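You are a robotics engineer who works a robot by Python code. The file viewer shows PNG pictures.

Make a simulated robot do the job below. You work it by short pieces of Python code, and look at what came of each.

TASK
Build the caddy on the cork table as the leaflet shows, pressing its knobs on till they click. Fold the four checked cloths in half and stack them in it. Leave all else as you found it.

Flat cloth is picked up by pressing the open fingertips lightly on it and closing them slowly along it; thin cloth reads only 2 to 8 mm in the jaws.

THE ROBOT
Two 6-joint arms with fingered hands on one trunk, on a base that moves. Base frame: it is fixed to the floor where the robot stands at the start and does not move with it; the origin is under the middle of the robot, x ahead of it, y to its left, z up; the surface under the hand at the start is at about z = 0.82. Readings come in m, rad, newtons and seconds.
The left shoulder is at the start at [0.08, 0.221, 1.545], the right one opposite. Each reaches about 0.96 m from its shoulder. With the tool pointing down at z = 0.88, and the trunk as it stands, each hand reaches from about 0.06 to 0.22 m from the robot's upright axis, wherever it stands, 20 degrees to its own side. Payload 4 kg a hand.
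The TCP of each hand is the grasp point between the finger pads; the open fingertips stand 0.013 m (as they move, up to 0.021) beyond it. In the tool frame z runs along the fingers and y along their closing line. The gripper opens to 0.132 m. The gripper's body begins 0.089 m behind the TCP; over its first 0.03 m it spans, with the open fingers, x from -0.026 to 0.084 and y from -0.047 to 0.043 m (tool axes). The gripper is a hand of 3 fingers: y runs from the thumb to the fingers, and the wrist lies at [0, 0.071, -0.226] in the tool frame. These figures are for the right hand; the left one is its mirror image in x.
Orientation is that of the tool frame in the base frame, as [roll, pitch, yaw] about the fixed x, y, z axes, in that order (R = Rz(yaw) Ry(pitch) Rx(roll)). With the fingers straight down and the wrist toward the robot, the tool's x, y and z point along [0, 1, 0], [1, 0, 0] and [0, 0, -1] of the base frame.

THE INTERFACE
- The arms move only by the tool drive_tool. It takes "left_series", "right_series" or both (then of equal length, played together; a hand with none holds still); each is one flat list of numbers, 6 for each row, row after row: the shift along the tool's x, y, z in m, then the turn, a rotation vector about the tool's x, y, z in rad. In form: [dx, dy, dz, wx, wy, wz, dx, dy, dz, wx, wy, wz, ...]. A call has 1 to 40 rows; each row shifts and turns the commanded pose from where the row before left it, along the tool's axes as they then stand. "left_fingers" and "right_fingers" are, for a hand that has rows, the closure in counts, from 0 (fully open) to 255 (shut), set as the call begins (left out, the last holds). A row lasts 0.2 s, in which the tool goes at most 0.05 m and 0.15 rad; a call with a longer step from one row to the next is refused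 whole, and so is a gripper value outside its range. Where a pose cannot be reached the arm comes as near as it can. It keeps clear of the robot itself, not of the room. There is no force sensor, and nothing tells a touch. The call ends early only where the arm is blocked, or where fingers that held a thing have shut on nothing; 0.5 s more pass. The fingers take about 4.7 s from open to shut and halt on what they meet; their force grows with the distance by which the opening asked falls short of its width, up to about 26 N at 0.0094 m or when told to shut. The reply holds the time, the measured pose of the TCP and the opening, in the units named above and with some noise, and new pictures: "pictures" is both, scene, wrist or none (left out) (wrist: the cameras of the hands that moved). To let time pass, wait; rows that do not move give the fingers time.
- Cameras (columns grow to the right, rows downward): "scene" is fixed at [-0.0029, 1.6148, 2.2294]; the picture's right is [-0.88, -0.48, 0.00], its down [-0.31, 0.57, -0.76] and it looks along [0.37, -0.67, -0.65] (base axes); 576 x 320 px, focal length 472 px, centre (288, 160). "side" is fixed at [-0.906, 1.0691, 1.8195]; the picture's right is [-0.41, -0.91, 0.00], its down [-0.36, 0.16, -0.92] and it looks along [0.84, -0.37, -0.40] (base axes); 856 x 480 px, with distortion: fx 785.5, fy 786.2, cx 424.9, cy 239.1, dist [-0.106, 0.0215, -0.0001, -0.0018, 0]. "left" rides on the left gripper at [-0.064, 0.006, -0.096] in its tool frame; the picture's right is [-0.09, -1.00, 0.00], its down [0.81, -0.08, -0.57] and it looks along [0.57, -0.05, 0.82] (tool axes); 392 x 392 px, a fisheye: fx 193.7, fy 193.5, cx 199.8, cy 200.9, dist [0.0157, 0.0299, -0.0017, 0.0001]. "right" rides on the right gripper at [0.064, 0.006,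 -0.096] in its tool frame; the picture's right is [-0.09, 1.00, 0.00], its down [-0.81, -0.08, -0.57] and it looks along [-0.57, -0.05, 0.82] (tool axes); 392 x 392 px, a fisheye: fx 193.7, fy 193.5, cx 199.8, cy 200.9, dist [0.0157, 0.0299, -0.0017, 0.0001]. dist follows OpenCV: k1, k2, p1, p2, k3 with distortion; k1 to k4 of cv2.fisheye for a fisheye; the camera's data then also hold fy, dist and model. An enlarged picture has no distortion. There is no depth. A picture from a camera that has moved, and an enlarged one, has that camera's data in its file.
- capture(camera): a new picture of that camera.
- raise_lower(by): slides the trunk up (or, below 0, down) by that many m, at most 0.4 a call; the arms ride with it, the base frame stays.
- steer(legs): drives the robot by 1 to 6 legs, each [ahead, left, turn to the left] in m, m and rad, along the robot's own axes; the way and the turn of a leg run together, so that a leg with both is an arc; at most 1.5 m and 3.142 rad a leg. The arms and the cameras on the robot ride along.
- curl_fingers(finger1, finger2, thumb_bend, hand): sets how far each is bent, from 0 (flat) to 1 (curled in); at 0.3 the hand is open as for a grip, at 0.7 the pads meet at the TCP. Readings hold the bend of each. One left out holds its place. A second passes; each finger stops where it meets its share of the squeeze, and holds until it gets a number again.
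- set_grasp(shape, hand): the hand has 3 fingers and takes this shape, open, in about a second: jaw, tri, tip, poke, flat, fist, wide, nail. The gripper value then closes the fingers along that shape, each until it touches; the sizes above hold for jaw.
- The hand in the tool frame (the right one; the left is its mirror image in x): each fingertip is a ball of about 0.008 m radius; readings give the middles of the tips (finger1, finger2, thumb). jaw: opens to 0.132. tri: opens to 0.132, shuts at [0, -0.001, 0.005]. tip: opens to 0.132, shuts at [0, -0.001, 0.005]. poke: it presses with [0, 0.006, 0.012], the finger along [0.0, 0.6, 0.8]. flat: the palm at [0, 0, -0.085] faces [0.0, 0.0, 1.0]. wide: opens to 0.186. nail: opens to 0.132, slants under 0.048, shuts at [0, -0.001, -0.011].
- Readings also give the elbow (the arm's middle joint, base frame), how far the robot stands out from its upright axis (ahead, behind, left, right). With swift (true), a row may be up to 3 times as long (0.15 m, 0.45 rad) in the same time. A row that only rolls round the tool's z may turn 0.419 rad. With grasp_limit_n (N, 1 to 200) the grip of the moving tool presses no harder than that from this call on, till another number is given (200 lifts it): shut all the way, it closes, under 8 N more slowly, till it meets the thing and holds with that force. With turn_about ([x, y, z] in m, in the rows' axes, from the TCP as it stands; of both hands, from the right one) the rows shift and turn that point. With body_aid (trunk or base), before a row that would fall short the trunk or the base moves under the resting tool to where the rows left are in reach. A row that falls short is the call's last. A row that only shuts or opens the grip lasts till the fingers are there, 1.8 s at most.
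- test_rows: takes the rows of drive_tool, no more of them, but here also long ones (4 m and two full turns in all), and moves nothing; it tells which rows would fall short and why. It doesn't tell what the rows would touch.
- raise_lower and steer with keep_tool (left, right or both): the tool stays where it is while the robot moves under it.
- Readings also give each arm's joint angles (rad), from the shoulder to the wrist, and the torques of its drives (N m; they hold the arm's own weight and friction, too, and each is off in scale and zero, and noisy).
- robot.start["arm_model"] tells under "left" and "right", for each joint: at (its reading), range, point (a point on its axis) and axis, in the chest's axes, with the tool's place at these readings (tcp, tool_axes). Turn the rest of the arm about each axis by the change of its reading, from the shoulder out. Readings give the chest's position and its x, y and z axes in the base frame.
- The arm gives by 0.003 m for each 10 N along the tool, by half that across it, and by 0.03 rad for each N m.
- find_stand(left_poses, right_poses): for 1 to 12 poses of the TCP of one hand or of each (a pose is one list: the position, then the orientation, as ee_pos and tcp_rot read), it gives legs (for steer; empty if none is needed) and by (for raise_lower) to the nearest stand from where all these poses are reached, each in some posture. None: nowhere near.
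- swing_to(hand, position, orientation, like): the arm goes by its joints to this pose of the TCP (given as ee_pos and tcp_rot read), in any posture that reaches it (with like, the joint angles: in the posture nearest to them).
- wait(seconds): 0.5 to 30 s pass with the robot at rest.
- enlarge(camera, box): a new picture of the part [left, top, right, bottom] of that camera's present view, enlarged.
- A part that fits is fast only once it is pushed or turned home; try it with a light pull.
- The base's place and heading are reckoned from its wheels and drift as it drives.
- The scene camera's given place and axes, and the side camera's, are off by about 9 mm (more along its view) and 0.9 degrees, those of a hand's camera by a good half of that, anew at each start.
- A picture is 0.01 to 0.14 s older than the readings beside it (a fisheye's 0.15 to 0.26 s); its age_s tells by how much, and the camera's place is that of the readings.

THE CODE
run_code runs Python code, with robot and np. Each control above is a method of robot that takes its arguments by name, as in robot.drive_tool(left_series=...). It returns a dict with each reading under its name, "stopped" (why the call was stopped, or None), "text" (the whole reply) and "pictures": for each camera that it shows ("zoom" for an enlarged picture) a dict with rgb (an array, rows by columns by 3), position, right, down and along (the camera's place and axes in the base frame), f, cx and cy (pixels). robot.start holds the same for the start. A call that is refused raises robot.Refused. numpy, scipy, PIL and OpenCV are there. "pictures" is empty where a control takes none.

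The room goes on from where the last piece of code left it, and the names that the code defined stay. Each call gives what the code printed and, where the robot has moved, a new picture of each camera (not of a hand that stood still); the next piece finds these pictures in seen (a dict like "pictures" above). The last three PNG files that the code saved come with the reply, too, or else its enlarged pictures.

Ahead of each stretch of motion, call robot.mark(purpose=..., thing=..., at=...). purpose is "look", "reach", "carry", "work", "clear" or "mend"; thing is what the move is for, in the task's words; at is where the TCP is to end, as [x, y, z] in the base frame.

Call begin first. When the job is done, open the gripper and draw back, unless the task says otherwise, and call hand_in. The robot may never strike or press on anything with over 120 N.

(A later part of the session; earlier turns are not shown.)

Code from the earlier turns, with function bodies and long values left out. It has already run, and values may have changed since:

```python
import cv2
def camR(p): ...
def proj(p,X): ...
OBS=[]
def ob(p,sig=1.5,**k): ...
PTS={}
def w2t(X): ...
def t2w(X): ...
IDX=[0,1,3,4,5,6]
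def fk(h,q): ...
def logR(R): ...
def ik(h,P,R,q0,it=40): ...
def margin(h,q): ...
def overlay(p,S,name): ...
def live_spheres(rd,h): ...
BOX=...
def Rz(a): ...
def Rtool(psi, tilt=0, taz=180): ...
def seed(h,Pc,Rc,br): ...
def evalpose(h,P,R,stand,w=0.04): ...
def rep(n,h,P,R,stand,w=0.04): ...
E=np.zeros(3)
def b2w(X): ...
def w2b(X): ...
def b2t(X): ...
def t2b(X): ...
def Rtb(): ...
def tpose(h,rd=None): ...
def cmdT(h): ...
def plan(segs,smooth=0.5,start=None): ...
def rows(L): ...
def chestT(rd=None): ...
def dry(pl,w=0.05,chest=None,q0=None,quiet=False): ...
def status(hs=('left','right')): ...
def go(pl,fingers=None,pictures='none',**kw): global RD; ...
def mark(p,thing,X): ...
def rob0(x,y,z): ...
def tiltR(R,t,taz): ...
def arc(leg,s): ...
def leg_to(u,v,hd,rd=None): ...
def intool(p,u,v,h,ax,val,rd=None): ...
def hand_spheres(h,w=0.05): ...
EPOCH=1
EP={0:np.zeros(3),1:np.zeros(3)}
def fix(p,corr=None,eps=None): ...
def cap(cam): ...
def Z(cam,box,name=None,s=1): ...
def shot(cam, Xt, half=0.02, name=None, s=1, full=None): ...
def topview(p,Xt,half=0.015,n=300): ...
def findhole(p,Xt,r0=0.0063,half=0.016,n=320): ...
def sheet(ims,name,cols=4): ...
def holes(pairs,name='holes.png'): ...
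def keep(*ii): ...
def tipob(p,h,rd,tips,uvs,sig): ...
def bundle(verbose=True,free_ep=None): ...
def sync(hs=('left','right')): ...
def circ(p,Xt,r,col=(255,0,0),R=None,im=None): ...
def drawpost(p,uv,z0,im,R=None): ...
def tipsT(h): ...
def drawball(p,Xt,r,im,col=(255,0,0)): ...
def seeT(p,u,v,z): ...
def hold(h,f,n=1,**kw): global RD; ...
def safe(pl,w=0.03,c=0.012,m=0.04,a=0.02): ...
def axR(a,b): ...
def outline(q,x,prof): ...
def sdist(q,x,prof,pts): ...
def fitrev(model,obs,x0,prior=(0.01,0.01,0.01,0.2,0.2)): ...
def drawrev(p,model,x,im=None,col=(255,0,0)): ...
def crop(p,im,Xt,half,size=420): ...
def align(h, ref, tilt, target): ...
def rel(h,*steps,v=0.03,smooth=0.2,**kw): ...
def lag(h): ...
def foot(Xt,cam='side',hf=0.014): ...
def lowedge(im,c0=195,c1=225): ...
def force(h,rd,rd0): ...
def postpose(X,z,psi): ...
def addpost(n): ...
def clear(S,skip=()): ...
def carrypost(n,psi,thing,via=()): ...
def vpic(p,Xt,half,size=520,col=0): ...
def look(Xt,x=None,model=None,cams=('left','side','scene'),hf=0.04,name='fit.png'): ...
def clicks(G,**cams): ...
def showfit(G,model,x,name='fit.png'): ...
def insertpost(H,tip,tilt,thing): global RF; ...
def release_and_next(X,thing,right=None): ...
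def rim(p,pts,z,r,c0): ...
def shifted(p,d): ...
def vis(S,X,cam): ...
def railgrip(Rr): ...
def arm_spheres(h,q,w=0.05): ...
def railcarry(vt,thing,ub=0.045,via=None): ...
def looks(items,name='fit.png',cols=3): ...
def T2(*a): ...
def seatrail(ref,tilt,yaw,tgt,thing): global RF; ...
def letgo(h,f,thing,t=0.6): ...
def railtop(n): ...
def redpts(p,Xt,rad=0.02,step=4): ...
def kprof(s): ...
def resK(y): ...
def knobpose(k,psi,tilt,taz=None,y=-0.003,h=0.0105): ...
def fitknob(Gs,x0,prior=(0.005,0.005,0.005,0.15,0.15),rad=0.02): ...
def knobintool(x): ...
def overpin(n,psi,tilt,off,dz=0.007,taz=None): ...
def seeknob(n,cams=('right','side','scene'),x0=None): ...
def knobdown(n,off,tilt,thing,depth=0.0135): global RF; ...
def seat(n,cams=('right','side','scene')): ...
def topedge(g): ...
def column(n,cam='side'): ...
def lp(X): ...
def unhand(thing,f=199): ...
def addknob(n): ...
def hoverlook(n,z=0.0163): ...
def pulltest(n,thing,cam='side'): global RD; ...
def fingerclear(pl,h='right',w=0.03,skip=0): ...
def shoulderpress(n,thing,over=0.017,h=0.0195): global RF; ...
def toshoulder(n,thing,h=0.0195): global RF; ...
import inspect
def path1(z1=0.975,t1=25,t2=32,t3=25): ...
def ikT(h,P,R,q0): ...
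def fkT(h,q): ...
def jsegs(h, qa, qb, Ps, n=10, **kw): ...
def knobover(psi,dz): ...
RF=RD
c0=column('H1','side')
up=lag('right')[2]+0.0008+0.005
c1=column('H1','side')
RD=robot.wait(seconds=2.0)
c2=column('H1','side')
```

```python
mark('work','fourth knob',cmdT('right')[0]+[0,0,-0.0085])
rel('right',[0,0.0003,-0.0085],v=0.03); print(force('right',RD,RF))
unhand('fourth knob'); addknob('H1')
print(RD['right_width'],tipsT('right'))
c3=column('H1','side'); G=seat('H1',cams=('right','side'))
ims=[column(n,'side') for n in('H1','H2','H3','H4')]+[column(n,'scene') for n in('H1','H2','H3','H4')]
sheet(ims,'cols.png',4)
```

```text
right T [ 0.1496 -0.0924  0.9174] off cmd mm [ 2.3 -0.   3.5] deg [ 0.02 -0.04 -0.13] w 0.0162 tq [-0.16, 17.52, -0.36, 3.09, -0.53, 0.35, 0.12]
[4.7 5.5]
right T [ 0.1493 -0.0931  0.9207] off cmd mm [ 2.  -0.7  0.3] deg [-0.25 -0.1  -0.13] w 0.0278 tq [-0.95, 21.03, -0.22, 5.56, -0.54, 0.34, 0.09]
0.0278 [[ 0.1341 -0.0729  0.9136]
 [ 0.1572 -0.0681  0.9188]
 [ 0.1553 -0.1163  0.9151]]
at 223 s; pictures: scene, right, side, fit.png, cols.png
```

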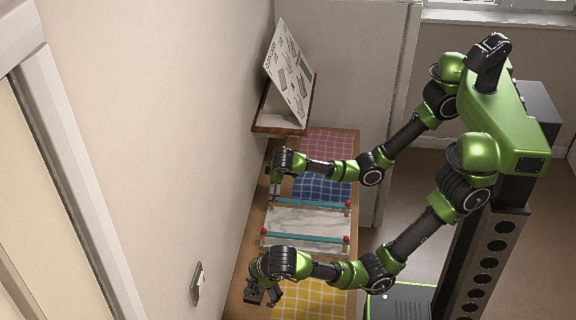

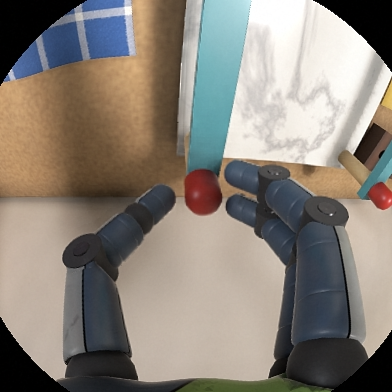

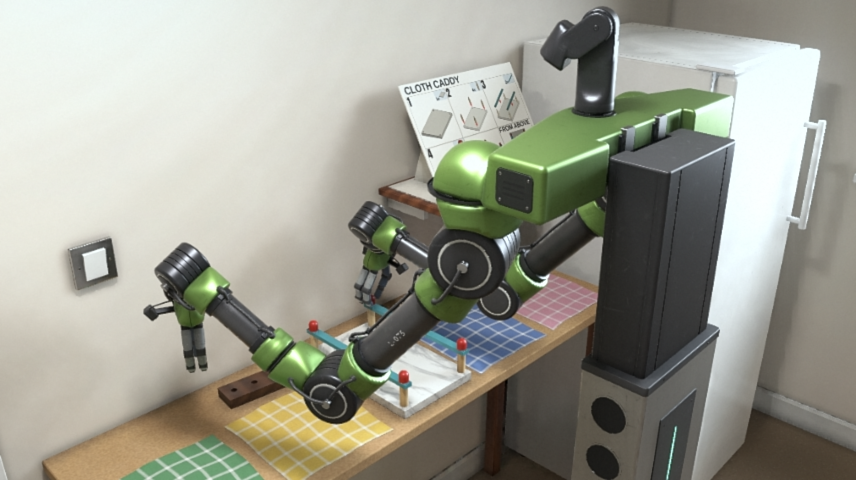

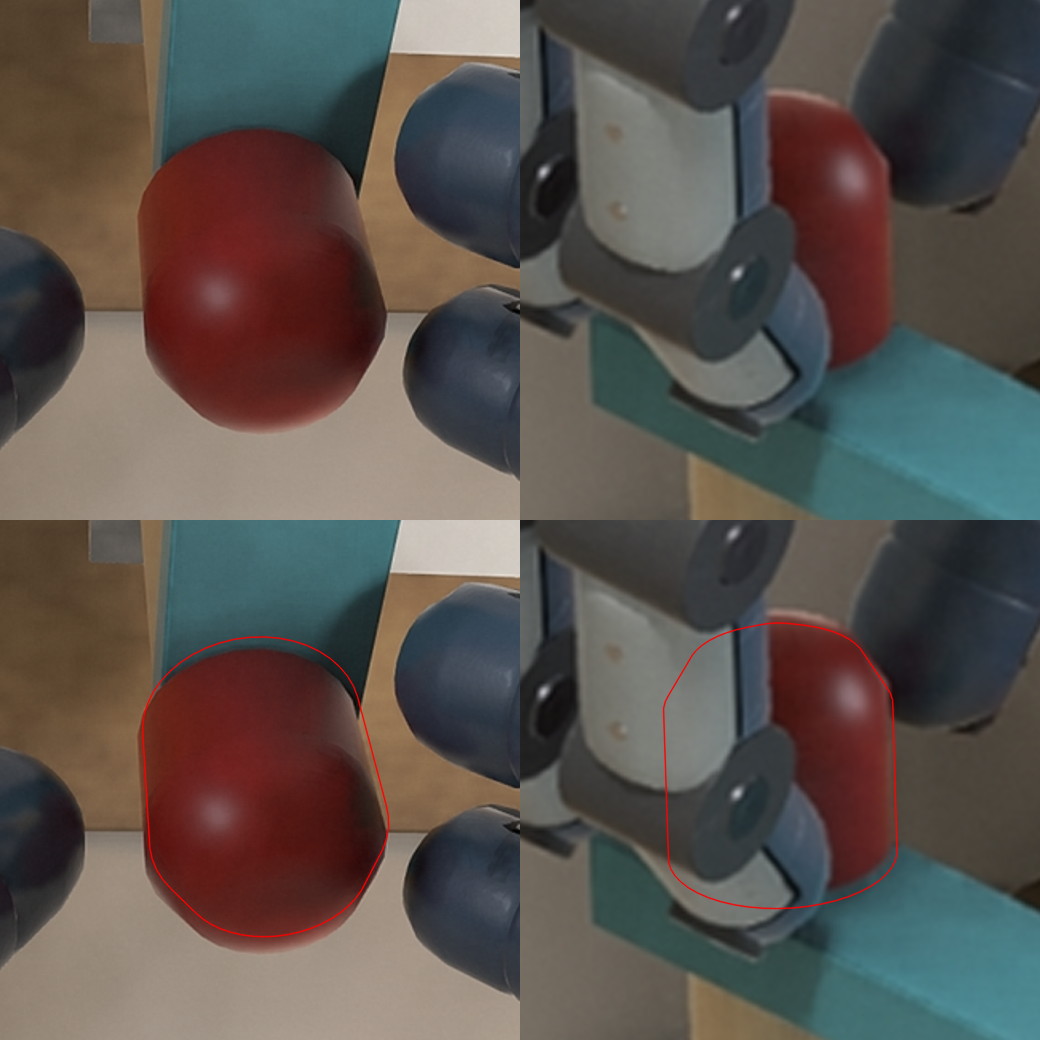

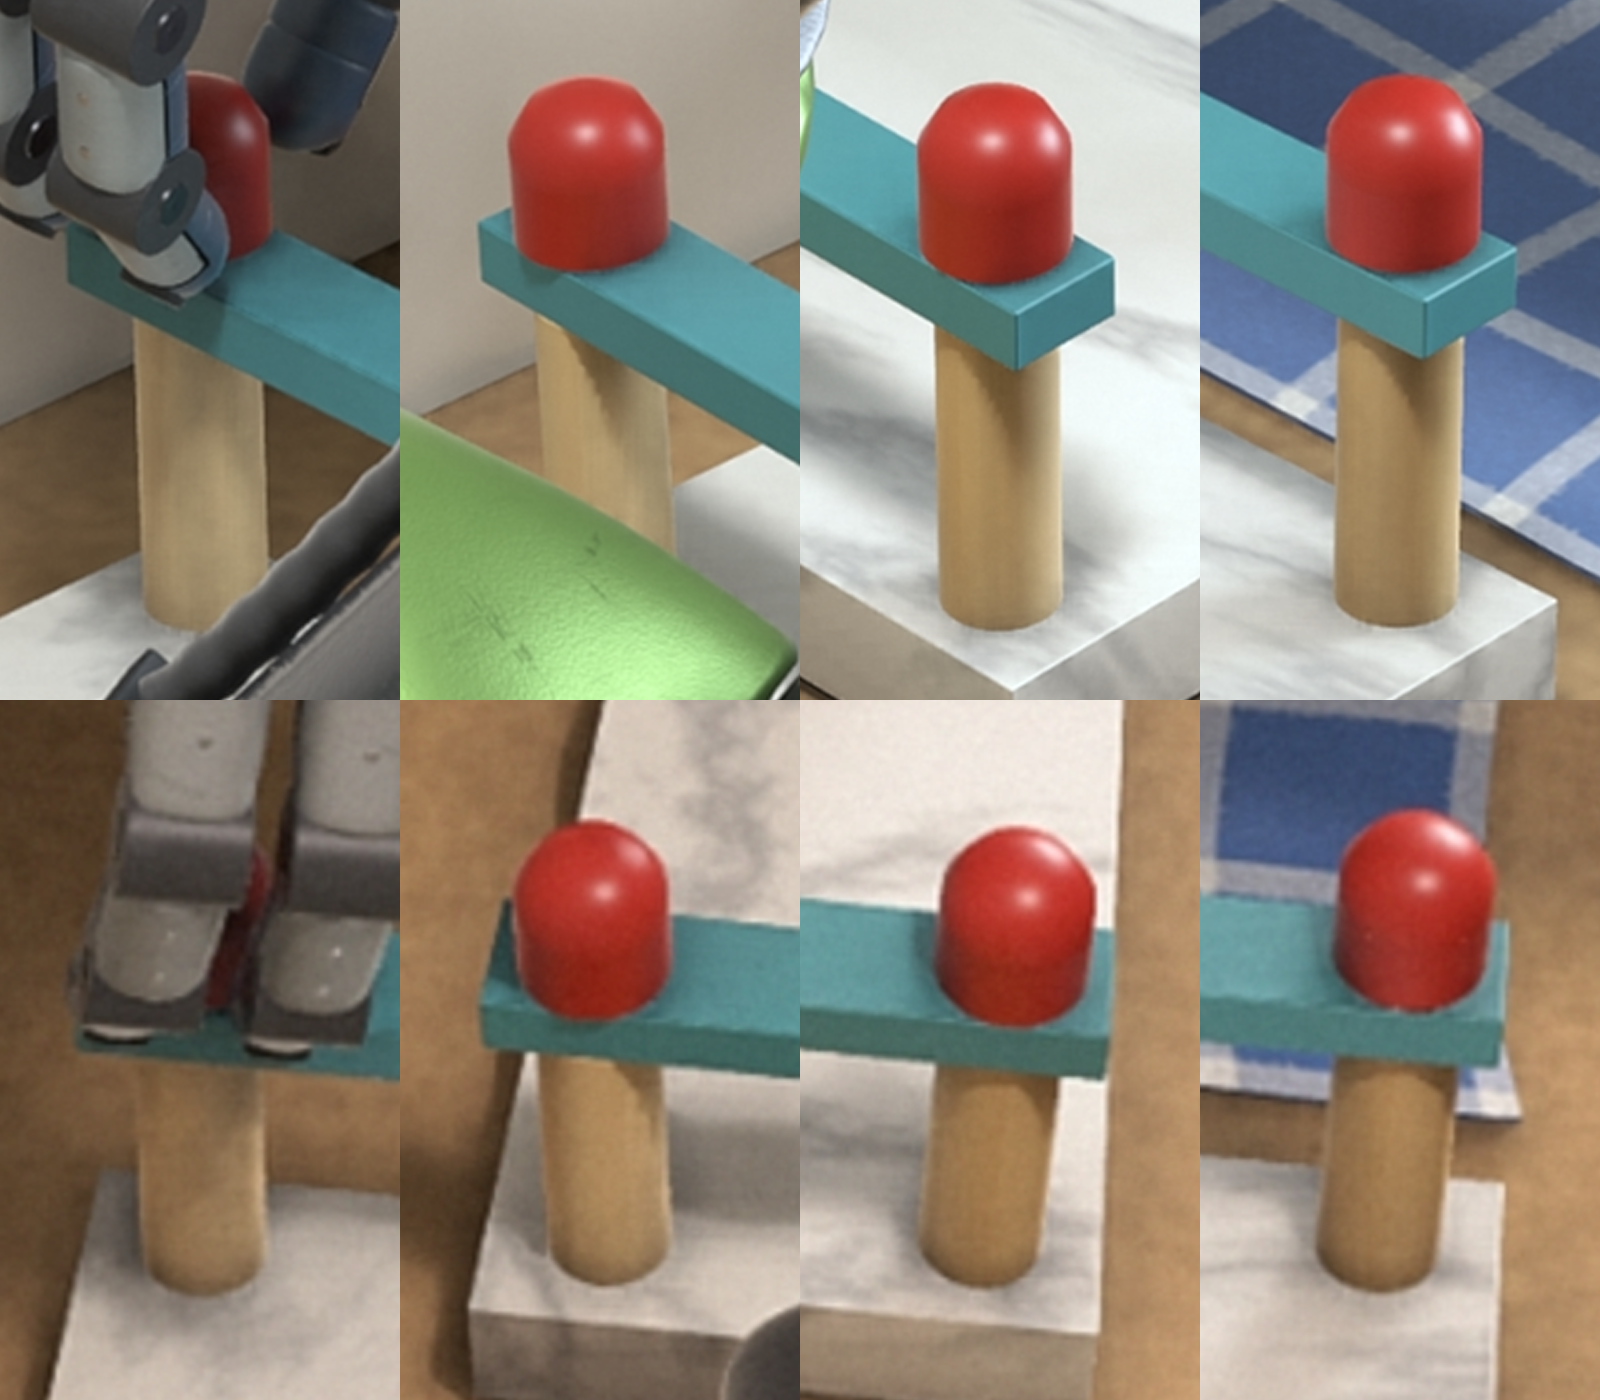

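```python
print({k:np.round(w2t(v),3) if abs(v[0])>0.3 else np.round(v,3) for k,v in PTS.items() if k[0] in 'bpyg'})
def tv(p,u0,u1,v0,v1,z=0.823,res=0.001):
    # view from above: up = toward the wall, left = +v
    U,V=np.meshgrid(np.arange(u1,u0,-res),np.arange(v1,v0,-res),indexing='ij')
    X=np.stack([U,V,np.full_like(U,z)],-1).reshape(-1,3); q=fix(p); Xw=t2w(X)
    uv=proj(q,Xw); uv[(Xw-q['position'])@q['along']<0.01]=-9
    uv=uv.reshape(*U.shape,2).astype(np.float32); return cv2.remap(p['rgb'],uv[...,0],uv[...,1],cv2.INTER_CUBIC)
def grid(im,u0,u1,v0,v1,res=0.001,step=0.05):
    im=im.copy()
    for u in np.arange(np.ceil(u0/step)*step,u1,step):
        r=int(round((u1-u)/res)); cv2.line(im,(0,r),(8,r),(255,0,0),1); cv2.putText(im,f'{u:.2f}',(10,r+4),0,0.35,(255,0,0),1)
    for v in np.arange(np.ceil(v0/step)*step,v1,step):
        c=int(round((v1-v)/res)); cv2.line(im,(c,0),(c,8),(255,0,0),1); cv2.putText(im,f'{v:.2f}',(c-14,20),0,0.35,(255,0,0),1)
    return im
ims=[grid(tv(cap(c),-0.25,0.25,-0.75,0.75),-0.25,0.25,-0.75,0.75) for c in('side','scene','left')]
sheet(ims,'top.png',1)
print(RD['left_fingertips'],RD['left_width'],RD['right_fingertips'],{k:v for k,v in RD.items() if k not in('text','pictures') and 'joint' not in k})
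```

```text
{'bFL': array([ 0.081, -0.144,  0.822]), 'bFR': array([ 0.076, -0.392,  0.822]), 'bNL': array([-0.172, -0.136,  0.825]), 'bNR': array([-0.175, -0.386,  0.821]), 'pFL': array([ 0.079, -0.423,  0.823]), 'pFR': array([ 0.069, -0.666,  0.828]), 'pNL': array([-0.172, -0.416,  0.823]), 'pNR': array([-0.176, -0.667,  0.822]), 'yFL': array([0.081, 0.386, 0.821]), 'yFR': array([0.077, 0.138, 0.822]), 'yNR': array([-0.174,  0.145,  0.822])}
[[-0.0116, 0.0263, 0.0049], [0.0125, 0.0273, 0.0055], [-0.0011, -0.0278, 0.0039]] 0.0376 [[0.0123, 0.0222, 0.0066], [-0.0118, 0.0227, 0.0058], [-0.0005, -0.0243, 0.004]] {'stopped': None, 'time': 222.8, 'left_ee_pos': [0.4647, 0.9474, 0.9993], 'left_tcp_rot': [-3.14, 0.004, -1.71], 'left_width': 0.0376, 'left_shape': 'jaw', 'left_bend': [0.59, 0.59, 0.59], 'left_fingertips': [[-0.0116, 0.0263, 0.0049], [0.0125, 0.0273, 0.0055], [-0.0011, -0.0278, 0.0039]], 'left_elbow': [0.196, 0.736, 1.046], 'right_ee_pos': [0.7125, 0.4934, 0.9207], 'right_tcp_rot': [3.069, 0.181, -2.568], 'right_width': 0.0278, 'right_shape': 'jaw', 'right_bend': [0.61, 0.61, 0.62], 'right_fingertips': [[0.0123, 0.0222, 0.0066], [-0.0118, 0.0227, 0.0058], [-0.0005, -0.0243, 0.004]], 'right_elbow': [0.391, 0.304, 1.05], 'trunk travel left (down, up)': [-0.592, 0.248], 'robot x, y, heading': [0.0485, 0.3253, 0.385], 'stands out': [0.7, 0.29, 0.51, 0.31], 'chest position': [0.0513, 0.3279, 1.3394], 'chest axes': [[0.9264, 0.3766, -0.0032], [-0.3766, 0.9264, -0.0011], [0.0026, 0.0022, 1.0]]}
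at 223 s; pictures: top.png
```

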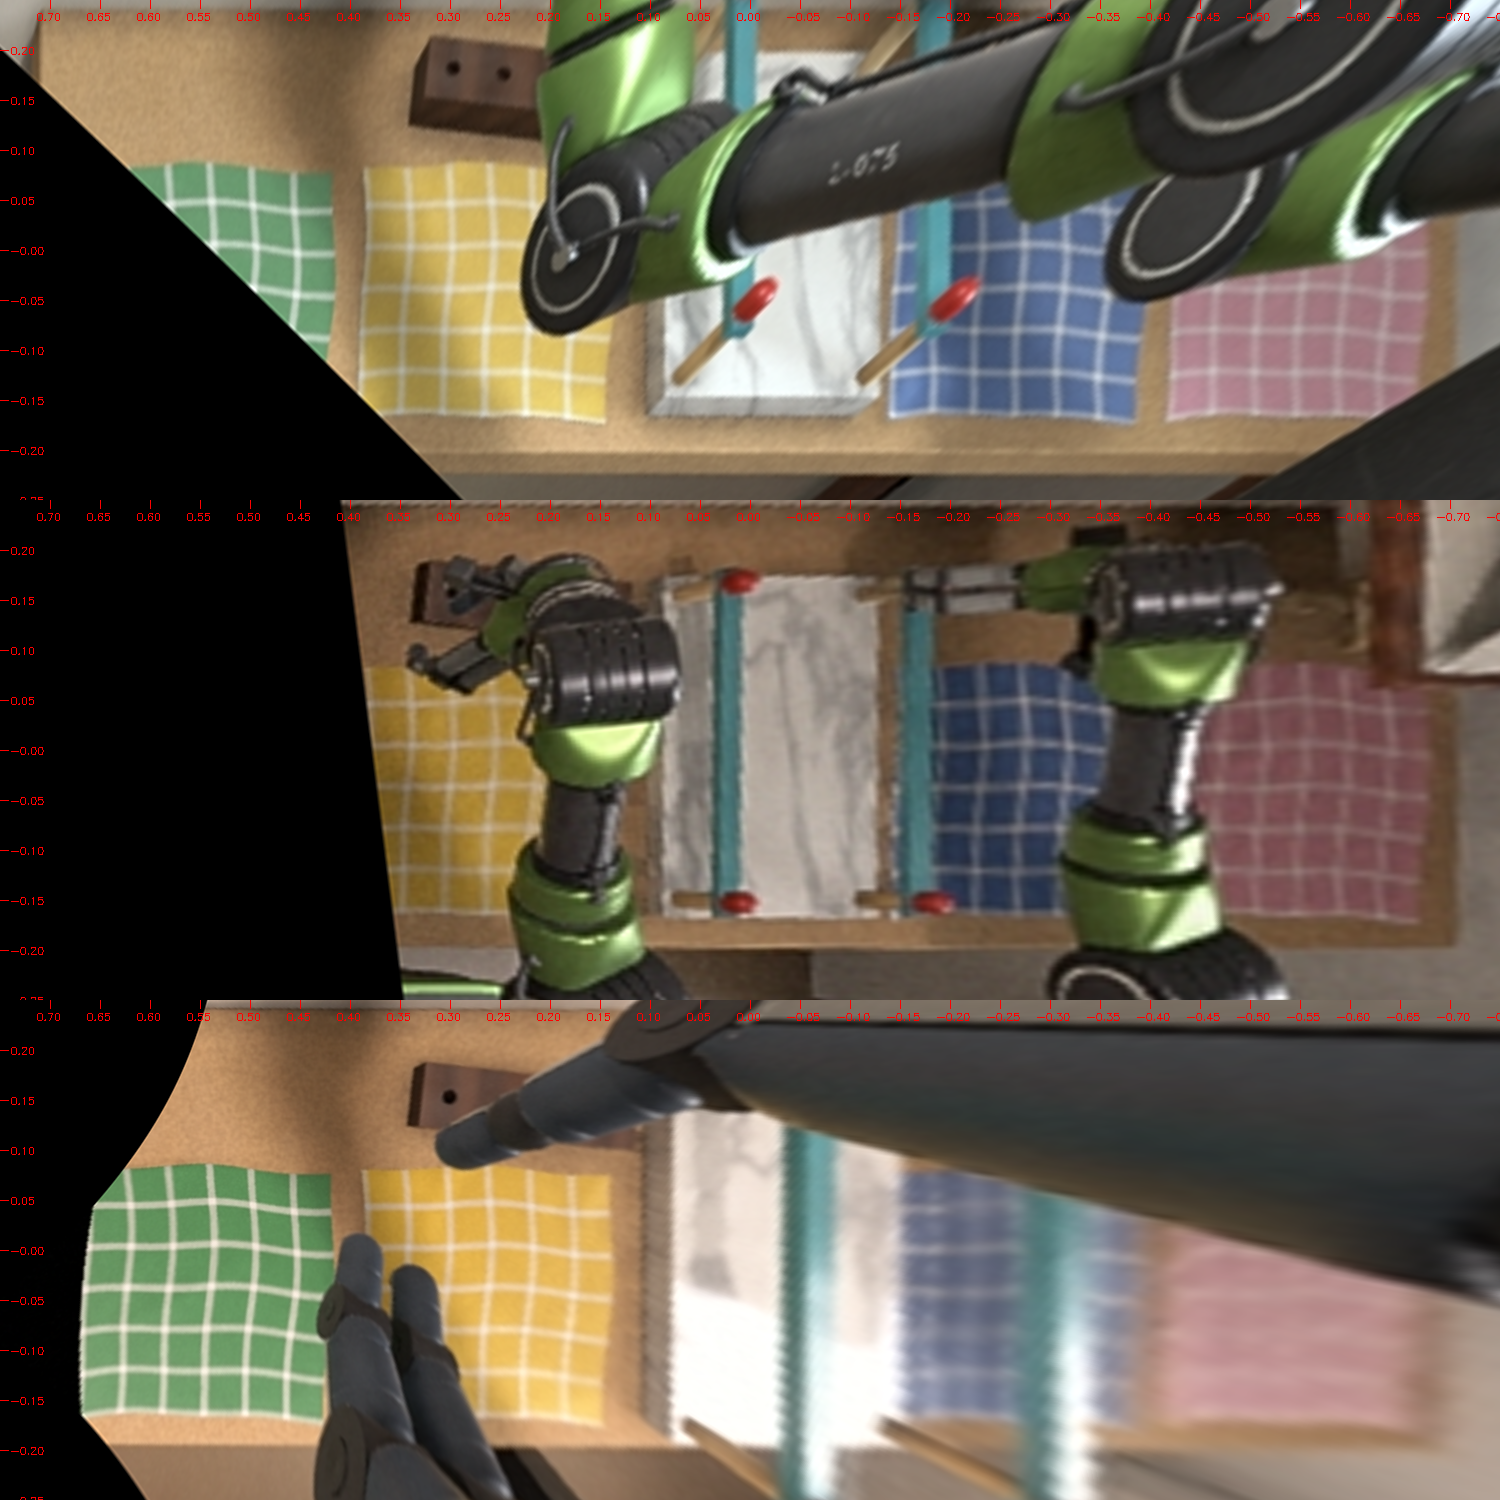

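```python
CL={'yellow':(-0.046,0.264),'green':(-0.046,0.543),'blue':(-0.047,-0.2645),'pink':(-0.049,-0.543)}
A=0.095
def clothposes(c,far,tl=20,tf=0,tn=0):
    uc,vc=CL[c]; s=np.sign(vc); out=[]
    back=-0.085 if s<0 else 0
    for nm,u,v,z,t in(('pinch',uc,vc,0.833,0),('lift',uc+back,vc-s*0.02,0.97,0),('near',back*0.8,s*0.16,1.0,0),('over',0,s*0.06,0.99,5),('lay',0,-s*0.035,0.875,tl)):
        d={}
        for h in('left','right'):
            R=Rtool(90 if h=='left' else -90,t,90*s); R=Rtool(0,tf if h==far else tn,180)@Rtool(0).T@R
            d[h]=(np.array([u+(A if h==far else -A),v,z]),R)
        out.append((nm,d))
    return out
def evalset(L,stand,w=0.03,pr=False):
    mg=9;cl=(9,);mu=9;er=0
    for nm,d in L:
        S={}
        for h in d:
            q,e,S[h]=evalpose(h,*d[h],stand,w); m=margin(h,q).min(); c=clear(S[h]); mg=min(mg,m); cl=min(cl,c); er=max(er,e)
            if pr: print(f'  {nm:6s}{h:6s} e={e:.3f} q={np.round(q[IDX],2)} mg={m:.2f}',c)
        D=np.linalg.norm(S['left'][:,None,:3]-S['right'][None,:,:3],axis=2)-S['left'][:,None,3]-S['right'][None,:,3]; mu=min(mu,D.min())
        if pr: print('   between',round(D.min(),3),np.unravel_index(D.argmin(),D.shape))
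    return round(float(mg),2),cl,round(float(mu),3),round(float(er),3)
import time; t0=time.time()
for far in('left','right'):
  for sv in(0.15,0.27):
    for sz in(1.4,1.5):
        st=(-0.53,sv,0,sz); print(far,sv,sz,[evalset(clothposes(c,far),st) for c in('yellow','green')])
print(time.time()-t0)
```

```text
left 0.15 1.4 [(-0.0, (0.051, 'postH3', 19), -0.006, 0.0), (-0.14, (0.051, 'postH3', 19), -0.065, 0.0)]
left 0.15 1.5 [(-0.15, (0.051, 'postH3', 19), 0.014, 0.03), (-0.15, (0.051, 'postH3', 19), -0.058, 0.059)]
left 0.27 1.4 [(-0.17, (0.051, 'postH2', 22), 0.035, 0.028), (-0.17, (0.051, 'postH2', 22), -0.06, 0.028)]
left 0.27 1.5 [(0.06, (0.051, 'postH3', 19), 0.05, 0.088), (0.06, (0.051, 'postH3', 19), -0.03, 0.088)]
right 0.15 1.4 [(0.07, (0.051, 'postH2', 19), -0.007, 0.0), (-0.95, (0.051, 'postH2', 19), -0.007, 0.106)]
right 0.15 1.5 [(0.18, (0.051, 'postH2', 19), 0.017, 0.0), (-0.2, (0.051, 'postH2', 19), 0.017, 0.163)]
right 0.27 1.4 [(0.02, (0.051, 'postH2', 19), -0.046, 0.0), (-0.23, (0.051, 'postH2', 19), -0.046, 0.024)]
right 0.27 1.5 [(0.22, (0.051, 'postH2', 19), -0.014, 0.0), (-0.01, (0.051, 'postH2', 19), -0.014, 0.086)]
1.1787850856781006
at 223 s; pictures: none, as the robot has not moved
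```

```python
def pair(u,v,z,far,t=0,s=1,tf=0,tn=0,a=A,dl=0,dr=0):
    d={}
    for h in('left','right'):
        R=Rtool(90+dl if h=='left' else -90+dr,t,90*s); R=Rtool(0,tf if h==far else tn,180)@Rtool(0).T@R
        d[h]=(np.array([u+(a if h==far else -a),v,z]),R)
    return d
def score(L,st):
    mg,cl,mu,er=evalset(L,st); return mg,mu,er
for far in('left','right'):
  for su in(-0.50,-0.55):
    for sz in(1.36,1.42,1.48):
        print(far,su,sz)
        for nm,u,z,t,s in(('pinch',-0.046,0.833,0,1),('lift',-0.046,0.97,0,1),('over',0,0.98,0,1),('layL',0,0.875,20,1),('layR',0,0.875,20,-1)):
            row=[]
            for off in(-0.25,-0.18,-0.12,-0.06,0,0.06,0.12,0.18,0.25):
                mg,mu,er=score([(nm,pair(u,0,z,far,t,s))],(su,-off,0,sz)); row.append('   --    ' if er>0.002 else f'{mg:4.1f}/{mu*1000:4.0f}')
            print(f'   {nm:6s}',' '.join(row))
  break
```

```text
left -0.5 1.36
   pinch  -0.0/  53  0.1/  53  0.3/  53  0.4/  53  0.5/  45  0.4/  24  0.3/   2  0.2/ -19  0.1/ -35
   lift   -0.3/  53 -0.2/  53 -0.1/  53  0.0/  43  0.1/  24  0.1/   4  0.0/ -17 -0.1/ -39 -0.1/ -62
   over   -0.3/  53 -0.2/  53 -0.1/  53  0.0/  39  0.1/  20  0.1/   1  0.0/ -19 -0.0/ -41 -0.1/ -67
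   layL   -0.0/  53  0.0/  53  0.1/  53  0.1/  53  0.2/  38  0.2/  16  0.3/  -6  0.2/ -25  0.1/ -42
   layR      --      0.0/  53  0.2/  53  0.3/  53  0.3/  34  0.3/  15  0.2/  -4  0.1/ -22  0.1/ -38
left -0.5 1.42
   pinch   0.1/  53  0.3/  53  0.4/  53  0.5/  53  0.6/  53  0.5/  42  0.4/  23  0.3/   4  0.2/ -18
   lift   -0.2/  53 -0.1/  53  0.1/  53  0.2/  51  0.3/  30  0.2/   8  0.1/ -15  0.1/ -39 -0.0/ -61
   over   -0.2/  53 -0.1/  53  0.1/  53  0.1/  49  0.2/  28  0.2/   8  0.1/ -13  0.1/ -33  0.0/ -57
   layL    0.1/  53  0.2/  53  0.3/  53  0.3/  53  0.4/  48  0.4/  29  0.3/   7  0.3/ -15  0.2/ -34
   layR      --        --      0.2/  53  0.4/  53  0.5/  53  0.4/  37  0.4/  19  0.3/   3  0.3/  -8
left -0.5 1.48
   pinch     --      0.4/  53  0.5/  53  0.7/  53  0.7/  53  0.6/  53  0.6/  44  0.5/  27  0.4/   3
   lift   -0.1/  53  0.1/  53  0.2/  53  0.3/  53  0.4/  41  0.3/  20  0.2/  -3  0.2/ -24  0.1/ -44
   over   -0.1/  53  0.1/  53  0.2/  53  0.3/  53  0.4/  40  0.3/  20  0.3/  -1  0.2/ -20  0.1/ -35
   layL      --      0.4/  53  0.4/  53  0.5/  53  0.5/  53  0.5/  39  0.4/  17  0.4/  -4  0.3/ -34
   layR      --        --        --      0.5/  53  0.6/  53  0.6/  53  0.5/  46  0.5/  35  0.4/  20
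left -0.55 1.36
   pinch     --      0.1/  53  0.2/  53  0.3/  53  0.4/  46  0.4/  27  0.3/   8  0.2/  -9  0.2/ -26
   lift   -0.3/  53 -0.2/  53 -0.1/  53  0.0/  40  0.1/  21  0.1/   2  0.1/ -20 -0.0/ -42 -0.1/ -67
   over   -0.3/  53 -0.2/  53 -0.1/  53  0.0/  40  0.1/  21  0.2/   2  0.1/ -18  0.0/ -38 -0.0/ -57
   layL   -0.0/  53  0.0/  53  0.1/  53  0.1/  53  0.2/  41  0.3/  21  0.3/   3  0.2/ -14  0.1/ -36
   layR      --        --      0.2/  53  0.3/  53  0.4/  44  0.3/  24  0.3/   6  0.2/ -10  0.2/ -22
left -0.55 1.42
   pinch     --      0.3/  53  0.4/  53  0.5/  53  0.6/  53  0.5/  47  0.5/  32  0.4/  13  0.3/  -5
   lift   -0.2/  53 -0.0/  53  0.1/  53  0.2/  50  0.3/  31  0.2/  10  0.2/ -10  0.1/ -30  0.0/ -54
   over      --     -0.0/  53  0.1/  53  0.1/  50  0.2/  32  0.3/  12  0.2/  -8  0.1/ -26  0.1/ -44
   layL      --      0.2/  53  0.2/  53  0.3/  53  0.4/  51  0.4/  34  0.4/  14  0.3/  -4  0.3/ -27
   layR      --        --        --      0.4/  53  0.5/  53  0.5/  48  0.4/  32  0.4/  19  0.3/   7
left -0.55 1.48
   pinch     --        --        --      0.6/  53  0.7/  53  0.7/  53  0.6/  53  0.5/  35  0.5/  12
   lift   -0.0/  53  0.1/  53  0.2/  53  0.3/  53  0.4/  42  0.4/  23  0.3/   2  0.2/ -15  0.1/ -30
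   over      --      0.1/  53  0.2/  53  0.3/  53  0.4/  45  0.4/  26  0.3/   8  0.3/  -7  0.2/ -22
   layL      --        --        --      0.3/  53  0.5/  53  0.6/  39  0.5/  19  0.4/   4    --    
   layR      --        --        --        --      0.4/  53  0.7/  53  0.6/  53  0.6/  50  0.5/  38
at 223 s; pictures: none, as the robot has not moved
```

```python
ps=cap('side'); pc=cap('scene')
def onu(p,px,py,u=0.24):
    a=seeT(p,px,py,0.0); b=seeT(p,px,py,1.0); return a+(b-a)*(u-a[0])/(b[0]-a[0])
print('switch',np.round(onu(ps,70,250),3),np.round(onu(ps,118,280),3),np.round(onu(pc,198,285),3))
Z('scene',[300,180,576,320],'a.png',1); Z('side',[400,280,856,480],'b.png',1)
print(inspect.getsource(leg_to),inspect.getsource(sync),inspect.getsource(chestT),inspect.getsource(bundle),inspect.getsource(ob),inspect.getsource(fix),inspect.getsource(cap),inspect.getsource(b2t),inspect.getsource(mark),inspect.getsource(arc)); print(EPOCH,EP,E,len(OBS),list(PTS))
```

```text
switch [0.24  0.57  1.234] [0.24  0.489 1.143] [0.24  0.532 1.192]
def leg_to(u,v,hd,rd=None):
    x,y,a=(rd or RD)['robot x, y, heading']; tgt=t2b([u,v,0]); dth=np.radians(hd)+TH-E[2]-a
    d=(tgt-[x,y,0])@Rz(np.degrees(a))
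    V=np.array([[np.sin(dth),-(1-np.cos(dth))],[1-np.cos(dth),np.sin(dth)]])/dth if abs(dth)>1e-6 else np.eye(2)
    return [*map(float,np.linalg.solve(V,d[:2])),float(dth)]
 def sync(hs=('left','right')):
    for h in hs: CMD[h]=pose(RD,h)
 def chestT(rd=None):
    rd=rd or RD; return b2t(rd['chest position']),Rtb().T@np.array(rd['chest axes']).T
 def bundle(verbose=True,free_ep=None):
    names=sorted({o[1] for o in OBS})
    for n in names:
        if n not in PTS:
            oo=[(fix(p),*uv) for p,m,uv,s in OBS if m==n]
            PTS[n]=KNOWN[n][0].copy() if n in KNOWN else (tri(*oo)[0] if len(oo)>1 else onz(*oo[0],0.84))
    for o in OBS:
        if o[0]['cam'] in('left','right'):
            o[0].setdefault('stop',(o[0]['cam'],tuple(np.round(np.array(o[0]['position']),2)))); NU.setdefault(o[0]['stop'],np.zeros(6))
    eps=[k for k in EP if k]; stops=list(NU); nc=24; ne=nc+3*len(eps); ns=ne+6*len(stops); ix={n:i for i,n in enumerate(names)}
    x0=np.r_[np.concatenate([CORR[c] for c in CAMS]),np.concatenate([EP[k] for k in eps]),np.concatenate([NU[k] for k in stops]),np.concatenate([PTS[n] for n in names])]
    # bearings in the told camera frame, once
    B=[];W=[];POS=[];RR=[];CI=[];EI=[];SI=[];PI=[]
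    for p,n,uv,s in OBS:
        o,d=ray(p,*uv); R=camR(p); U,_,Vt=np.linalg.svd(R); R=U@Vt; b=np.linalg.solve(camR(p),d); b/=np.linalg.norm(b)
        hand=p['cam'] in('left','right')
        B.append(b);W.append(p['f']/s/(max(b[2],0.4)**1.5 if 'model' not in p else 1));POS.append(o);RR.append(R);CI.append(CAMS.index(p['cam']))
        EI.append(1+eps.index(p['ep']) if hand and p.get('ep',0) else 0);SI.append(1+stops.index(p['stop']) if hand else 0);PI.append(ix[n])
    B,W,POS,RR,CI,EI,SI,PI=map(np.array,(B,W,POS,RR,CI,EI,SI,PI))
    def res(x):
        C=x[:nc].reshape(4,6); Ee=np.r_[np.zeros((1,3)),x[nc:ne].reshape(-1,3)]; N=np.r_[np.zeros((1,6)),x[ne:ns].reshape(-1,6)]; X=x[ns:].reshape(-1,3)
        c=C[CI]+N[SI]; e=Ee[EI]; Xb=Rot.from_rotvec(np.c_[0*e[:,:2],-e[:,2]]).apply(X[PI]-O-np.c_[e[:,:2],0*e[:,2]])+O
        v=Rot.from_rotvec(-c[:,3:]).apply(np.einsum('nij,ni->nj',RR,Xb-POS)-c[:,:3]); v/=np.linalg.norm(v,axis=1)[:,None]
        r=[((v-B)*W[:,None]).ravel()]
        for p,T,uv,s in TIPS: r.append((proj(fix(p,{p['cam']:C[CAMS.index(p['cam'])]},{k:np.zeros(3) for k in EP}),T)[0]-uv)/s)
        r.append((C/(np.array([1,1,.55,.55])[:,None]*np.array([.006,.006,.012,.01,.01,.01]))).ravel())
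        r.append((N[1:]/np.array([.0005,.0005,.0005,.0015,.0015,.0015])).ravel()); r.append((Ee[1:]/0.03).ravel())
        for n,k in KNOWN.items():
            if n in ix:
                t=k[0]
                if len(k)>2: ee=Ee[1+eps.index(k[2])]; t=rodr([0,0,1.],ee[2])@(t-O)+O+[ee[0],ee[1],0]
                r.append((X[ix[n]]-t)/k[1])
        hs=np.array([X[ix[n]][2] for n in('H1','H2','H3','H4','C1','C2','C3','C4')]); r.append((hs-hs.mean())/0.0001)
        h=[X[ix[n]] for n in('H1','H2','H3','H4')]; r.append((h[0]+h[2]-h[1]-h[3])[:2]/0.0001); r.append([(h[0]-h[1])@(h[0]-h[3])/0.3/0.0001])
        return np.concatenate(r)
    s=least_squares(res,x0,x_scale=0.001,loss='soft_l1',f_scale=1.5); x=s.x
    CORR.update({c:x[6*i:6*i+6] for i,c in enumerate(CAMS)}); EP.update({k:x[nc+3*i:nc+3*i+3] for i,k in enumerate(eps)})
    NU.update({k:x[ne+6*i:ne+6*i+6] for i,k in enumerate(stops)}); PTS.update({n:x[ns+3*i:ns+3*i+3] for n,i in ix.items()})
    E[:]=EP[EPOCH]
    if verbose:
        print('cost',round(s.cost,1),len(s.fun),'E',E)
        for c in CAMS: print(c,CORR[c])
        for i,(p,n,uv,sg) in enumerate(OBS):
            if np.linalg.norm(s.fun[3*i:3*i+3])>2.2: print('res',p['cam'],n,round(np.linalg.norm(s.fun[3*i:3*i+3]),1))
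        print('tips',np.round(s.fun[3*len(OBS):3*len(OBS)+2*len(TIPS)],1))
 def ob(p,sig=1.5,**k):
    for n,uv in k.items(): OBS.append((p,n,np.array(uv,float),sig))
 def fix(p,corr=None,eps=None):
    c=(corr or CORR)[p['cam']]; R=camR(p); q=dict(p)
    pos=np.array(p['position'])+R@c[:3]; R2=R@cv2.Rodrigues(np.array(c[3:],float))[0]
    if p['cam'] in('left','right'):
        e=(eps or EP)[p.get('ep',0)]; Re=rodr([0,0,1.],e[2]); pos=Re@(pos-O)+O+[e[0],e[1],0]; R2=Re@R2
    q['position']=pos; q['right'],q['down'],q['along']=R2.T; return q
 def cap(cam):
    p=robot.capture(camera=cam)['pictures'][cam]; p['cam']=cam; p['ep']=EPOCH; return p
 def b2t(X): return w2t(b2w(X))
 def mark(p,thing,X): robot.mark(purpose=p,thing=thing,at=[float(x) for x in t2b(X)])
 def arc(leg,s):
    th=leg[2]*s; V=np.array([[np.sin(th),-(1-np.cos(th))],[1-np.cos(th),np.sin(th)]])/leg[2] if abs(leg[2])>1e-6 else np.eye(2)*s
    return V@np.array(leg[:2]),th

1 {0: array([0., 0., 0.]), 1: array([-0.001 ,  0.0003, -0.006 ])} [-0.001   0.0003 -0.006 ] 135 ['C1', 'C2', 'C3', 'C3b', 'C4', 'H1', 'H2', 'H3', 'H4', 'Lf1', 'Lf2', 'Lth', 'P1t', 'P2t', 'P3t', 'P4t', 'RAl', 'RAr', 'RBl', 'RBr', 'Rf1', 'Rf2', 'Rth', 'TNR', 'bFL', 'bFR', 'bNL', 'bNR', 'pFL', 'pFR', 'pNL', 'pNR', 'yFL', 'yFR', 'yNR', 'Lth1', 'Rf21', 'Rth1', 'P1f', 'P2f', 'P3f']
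at 223 s; pictures: a.png, b.png
```

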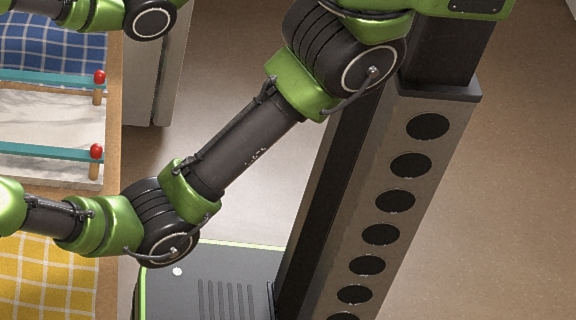

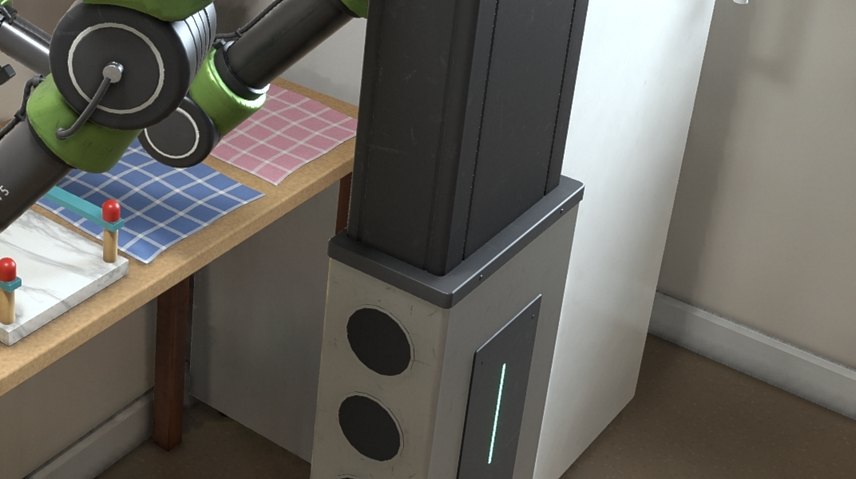

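```python
for z in(0.2,0.3): print(z,np.round(seeT(pc,365.6,319,z),3),np.round(seeT(pc,415,297,z),3))
BOX['switch']=([0.22,0.47,1.13],[0.24,0.59,1.25])
BOX['holder']=([0.105,0.12,0.82],[0.175,0.36,0.846]); BOX['stand']=([0.085,-0.62,0.82],[0.21,-0.37,0.86])
def chest_at(su,sv,sz): return np.array([su,sv,sz]),chestT()[1]
def qat(d,ch):
    st=(*ch[0][:2],0,ch[0][2]); return {h:ik(h,(d[h][0]-ch[0])@ch[1],ch[1].T@d[h][1],evalpose(h,*d[h],st)[0])[0] for h in d}
def lay_segs(s,top,vend=0.032,tl=12,du=0.0):
    # from over the entry rail down into the caddy; top = height of what the cloth is laid on
    return [dict(pair(du,s*0.09,0.972,'left',0,s),v=0.12),dict(pair(du,s*0.035,0.94+0.3*(top-0.8436),'left',5,s),v=0.08),
            dict(pair(du,-s*0.008,top+0.056,'left',10,s),v=0.06),dict(pair(du,-s*vend,top+0.03,'left',tl,s),v=0.04)]
for su,sv,sz in((-0.528,0.13,1.45),(-0.528,0.12,1.46),(-0.51,0.13,1.46),(-0.5,0.13,1.48),(-0.5,0.15,1.47)):
    ch=chest_at(su,sv,sz); uc,vc=CL['yellow']; d0=pair(uc,vc,0.833,'left'); q0=qat(d0,ch)
    pl=plan([dict(pair(uc,vc,0.90,'left'),v=0.08),dict(pair(uc+0.01,vc-0.03,0.965,'left'),v=0.1),dict(pair(0,0.15,0.975,'left'),v=0.12)]+lay_segs(1,0.8436),0.4,start=d0)
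    print(su,sv,sz); dry(pl,0.005,ch,q0)
fingerclear(pl,'left',0.02); fingerclear(pl,'right',0.02)
```

```text
0.2 [-0.293 -0.04   0.2  ] [-0.535 -0.192  0.2  ]
0.3 [-0.282  0.022  0.3  ] [-0.513 -0.123  0.3  ]
-0.528 0.13 1.45
left rows 30 margin (0.26, 'j', 6, 9) clear (0.034, 'holder', 7, 0) err 0 dq 0.06 end [-0.45  0.78  0.51  0.96 -1.05  1.62]
right rows 30 margin (0.24, 'j', 6, 18) clear (0.054, 'postH4', 18, 30) err 0 dq 0.06 end [-0.11 -0.05  1.84  0.49 -1.71  1.77]
between arms (0.001, 50, 20, 8)
-0.528 0.12 1.46
left rows 30 margin (0.27, 'j', 6, 8) clear (0.034, 'holder', 7, 0) err 0 dq 0.07 end [-0.43  0.78  0.48  0.97 -1.04  1.58]
right rows 30 margin (0.27, 'j', 6, 19) clear (0.054, 'postH4', 18, 30) err 0 dq 0.06 end [-0.13 -0.05  1.81  0.49 -1.67  1.78]
between arms (0.0, 50, 20, 8)
-0.51 0.13 1.46
left rows 30 margin (0.26, 'j', 6, 9) clear (0.034, 'holder', 7, 0) err 0 dq 0.05 end [-0.46  0.69  0.64  0.94 -1.06  1.67]
right rows 30 margin (0.26, 'j', 6, 19) clear (0.054, 'postH4', 18, 30) err 0 dq 0.06 end [-0.11 -0.1   1.86  0.49 -1.68  1.76]
between arms (0.002, 50, 20, 8)
-0.5 0.13 1.48
left rows 30 margin (0.3, 'j', 6, 8) clear (0.034, 'holder', 7, 0) err 0 dq 0.06 end [-0.47  0.69  0.59  0.97 -1.02  1.62]
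right rows 30 margin (0.31, 'j', 6, 19) clear (0.054, 'postH4', 18, 30) err 0 dq 0.06 end [-0.12 -0.13  1.83  0.49 -1.63  1.73]
between arms (0.006, 50, 20, 8)
-0.5 0.15 1.47
left rows 30 margin (0.3, 'j', 6, 9) clear (0.034, 'holder', 7, 0) err 0 dq 0.06 end [-0.5   0.72  0.56  0.96 -1.    1.64]
right rows 30 margin (0.26, 'j', 6, 18) clear (0.054, 'postH4', 18, 30) err 0 dq 0.06 end [-0.06 -0.14  1.86  0.49 -1.68  1.69]
between arms (0.011, 50, 20, 8)
fingers to caddy (0.003, 'railR', 30)
fingers to caddy (0.005, 'railR', 30)
at 223 s; pictures: none, as the robot has not moved
```

```python
def lay_segs(s,top,far,vend=0.032,tl=12,du=0.0):
    return [dict(pair(du,s*0.09,0.972,far,0,s),v=0.12),dict(pair(du,s*0.035,0.94+0.3*(top-0.8436),far,5,s),v=0.08),
            dict(pair(du,-s*0.008,top+0.056,far,10,s),v=0.06),dict(pair(du,-s*vend,top+0.03,far,tl,s),v=0.04)]
for su,sv,sz in((-0.528,0.0,1.42),(-0.528,0.0,1.44),(-0.5,0.06,1.47),(-0.5,0.08,1.48),(-0.49,0.08,1.49),(-0.51,0.08,1.47)):
    ch=chest_at(su,sv,sz); uc,vc=CL['yellow']; d0=pair(uc,vc,0.833,'right'); q0=qat(d0,ch)
    pl=plan([dict(pair(uc,vc,0.93,'right'),v=0.08),dict(pair(uc+0.01,vc-0.03,0.965,'right'),v=0.1),dict(pair(0,0.15,0.975,'right'),v=0.12)]+lay_segs(1,0.8436,'right'),0.4,start=d0)
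    print(su,sv,sz,{h:np.round(q0[h][IDX],2) for h in q0}); dry(pl,0.005,ch,q0)
```

```text
-0.528 0.0 1.42 {'left': array([ 0.36, -0.13,  1.85,  0.7 , -1.92,  1.4 ]), 'right': array([-0.69,  0.79,  0.57,  0.58, -0.96,  2.06])}
left rows 31 margin (-0.13, 'j', 6, 8) clear (0.054, 'postH4', 19, 31) err 0 dq 0.07 end [-0.36  0.01  1.77  0.84 -1.43  1.96]
right rows 31 margin (-0.8, 'j', 4, 19) clear (0.047, 'holder', 0, 4) err 0.0279 dq 0.47 end [-0.3   1.39 -0.67  0.75 -0.72  1.29]
between arms (0.045, 22, 21, 0)
-0.528 0.0 1.44 {'left': array([ 0.36, -0.13,  1.8 ,  0.68, -1.87,  1.36]), 'right': array([-0.69,  0.77,  0.56,  0.57, -0.93,  2.05])}
left rows 31 margin (-0.09, 'j', 6, 9) clear (0.054, 'postH4', 19, 31) err 0 dq 0.07 end [-0.36  0.    1.72  0.85 -1.39  1.92]
right rows 31 margin (-0.75, 'j', 4, 18) clear (0.055, 'postH1', 18, 31) err 0.0398 dq 0.74 end [-0.3   1.33 -0.6   0.74 -0.72  1.3 ]
between arms (0.045, 22, 21, 2)
-0.5 0.06 1.47 {'left': array([ 0.19, -0.24,  1.81,  0.69, -1.69,  1.42]), 'right': array([-0.64,  0.83,  0.29,  0.78, -0.82,  1.75])}
left rows 31 margin (0.09, 'j', 6, 8) clear (0.054, 'postH4', 19, 31) err 0 dq 0.07 end [-0.53  0.    1.63  0.81 -1.2   1.97]
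right rows 31 margin (0.25, 'j', 4, 0) clear (0.034, 'holder', 1, 0) err 0.0011 dq 0.17 end [-0.21  0.43  1.15  0.48 -1.48  1.76]
between arms (0.04, 20, 49, 21)
-0.5 0.08 1.48 {'left': array([ 0.13, -0.25,  1.78,  0.69, -1.63,  1.45]), 'right': array([-0.62,  0.76,  0.39,  0.77, -0.86,  1.76])}
left rows 31 margin (0.16, 'j', 6, 8) clear (0.054, 'postH4', 19, 31) err 0 dq 0.07 end [-0.58  0.03  1.57  0.81 -1.15  1.98]
right rows 31 margin (0.35, 'j', 4, 0) clear (0.034, 'holder', 1, 0) err 0 dq 0.12 end [-0.17  0.42  1.14  0.48 -1.48  1.71]
between arms (0.038, 20, 49, 20)
-0.49 0.08 1.49 {'left': array([ 0.13, -0.27,  1.77,  0.69, -1.6 ,  1.43]), 'right': array([-0.63,  0.73,  0.41,  0.77, -0.85,  1.76])}
left rows 31 margin (0.18, 'j', 6, 9) clear (0.054, 'postH4', 19, 31) err 0 dq 0.07 end [-0.59  0.01  1.56  0.81 -1.12  1.97]
right rows 31 margin (0.37, 'j', 4, 0) clear (0.034, 'holder', 1, 0) err 0 dq 0.12 end [-0.17  0.39  1.15  0.48 -1.46  1.71]
between arms (0.039, 20, 49, 21)
-0.51 0.08 1.47 {'left': array([ 0.12, -0.22,  1.79,  0.69, -1.65,  1.48]), 'right': array([-0.61,  0.79,  0.36,  0.77, -0.87,  1.75])}
left rows 31 margin (0.13, 'j', 6, 9) clear (0.054, 'postH4', 19, 31) err 0 dq 0.06 end [-0.56  0.06  1.57  0.81 -1.18  1.99]
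right rows 31 margin (0.32, 'j', 4, 0) clear (0.034, 'holder', 1, 0) err 0 dq 0.13 end [-0.17  0.45  1.12  0.48 -1.49  1.72]
between arms (0.036, 20, 50, 20)
at 223 s; pictures: none, as the robot has not moved
```

```python
mark('clear','fourth knob',tpose('right')[0]+[0,0,0.15])
RD=robot.raise_lower(by=0.15); print(RD['stopped'],RD['time']); sync(); status(['left','right']); print(chestT()[0])
SU,SV=-0.49,0.09
c0=chestT()[0]; uc,vc=CL['yellow']; dH=pair(uc-(SU-c0[0]),vc-(SV-c0[1]),0.955,'right'); qH=qat(dH,chestT())
def jplan(goal,qg,via,n=14,w=0.72,v=0.22,smooth=0.4,lead={}):
    # both hands together: orientations from joint-space blends, positions along polylines with timing
    segs=[]
    for s in np.linspace(0,1,n+1)[1:]:
        d={'w':w,'v':v}
        for h in goal:
            P0,R0=cmdT(h); qa=ikT(h,P0,R0,RD[h+'_joint angles']); a,b=lead.get(h,(0,1)); t=np.clip((s-a)/(b-a),0,1)
            K=[(0,P0)]+via.get(h,[])+[(1,goal[h][0])]; ts=[k[0] for k in K]; Ps=np.array([k[1] for k in K],float)
            d[h]=(np.array([np.interp(t,ts,Ps[:,j]) for j in range(3)]),goal[h][1] if t>=1 else fkT(h,qa+(qg[h]-qa)*t)[1])
        segs.append(d)
    return plan(segs,smooth)
pl=jplan(dH,qH,{'right':[(0.3,[0.15,-0.05,1.03]),(0.65,[0.12,0.03,1.0])],'left':[(0.5,[-0.07,0.33,1.03])]})
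dry(pl,0.05); fingerclear(pl,'right',0.05); fingerclear(pl,'left',0.05)
```

```text
None 225.0
left T [0.0905 0.4208 1.149 ] off cmd mm [0. 0. 0.] deg [0. 0. 0.] w 0.0376 tq [-0.09, 19.24, -0.73, 5.42, 0.39, 0.35, 0.12]
right T [ 0.1487 -0.0932  1.0701] off cmd mm [0. 0. 0.] deg [0. 0. 0.] w 0.0278 tq [-1.05, 21.09, -0.43, 5.19, -0.5, 0.37, 0.14]
[-0.5256  0.0029  1.4903]
left rows 28 margin (0.07, 'j', 6, 16) clear (0.08, 'switch', 22, 0) err 0 dq 0.04 end [ 0.09 -0.27  2.13  0.73 -1.85  1.69]
right rows 28 margin (0.21, 'j', 6, 0) clear (0.041, 'shelf', 15, 0) err 0 dq 0.16 end [-0.61  0.53  1.13  0.58 -1.27  2.12]
between arms (0.052, 22, 21, 27)
fingers to caddy (0.049, 'railL', 25)
fingers to caddy (0.042, 'postH3', 28)
at 225 s; pictures: scene, right, left, side
```

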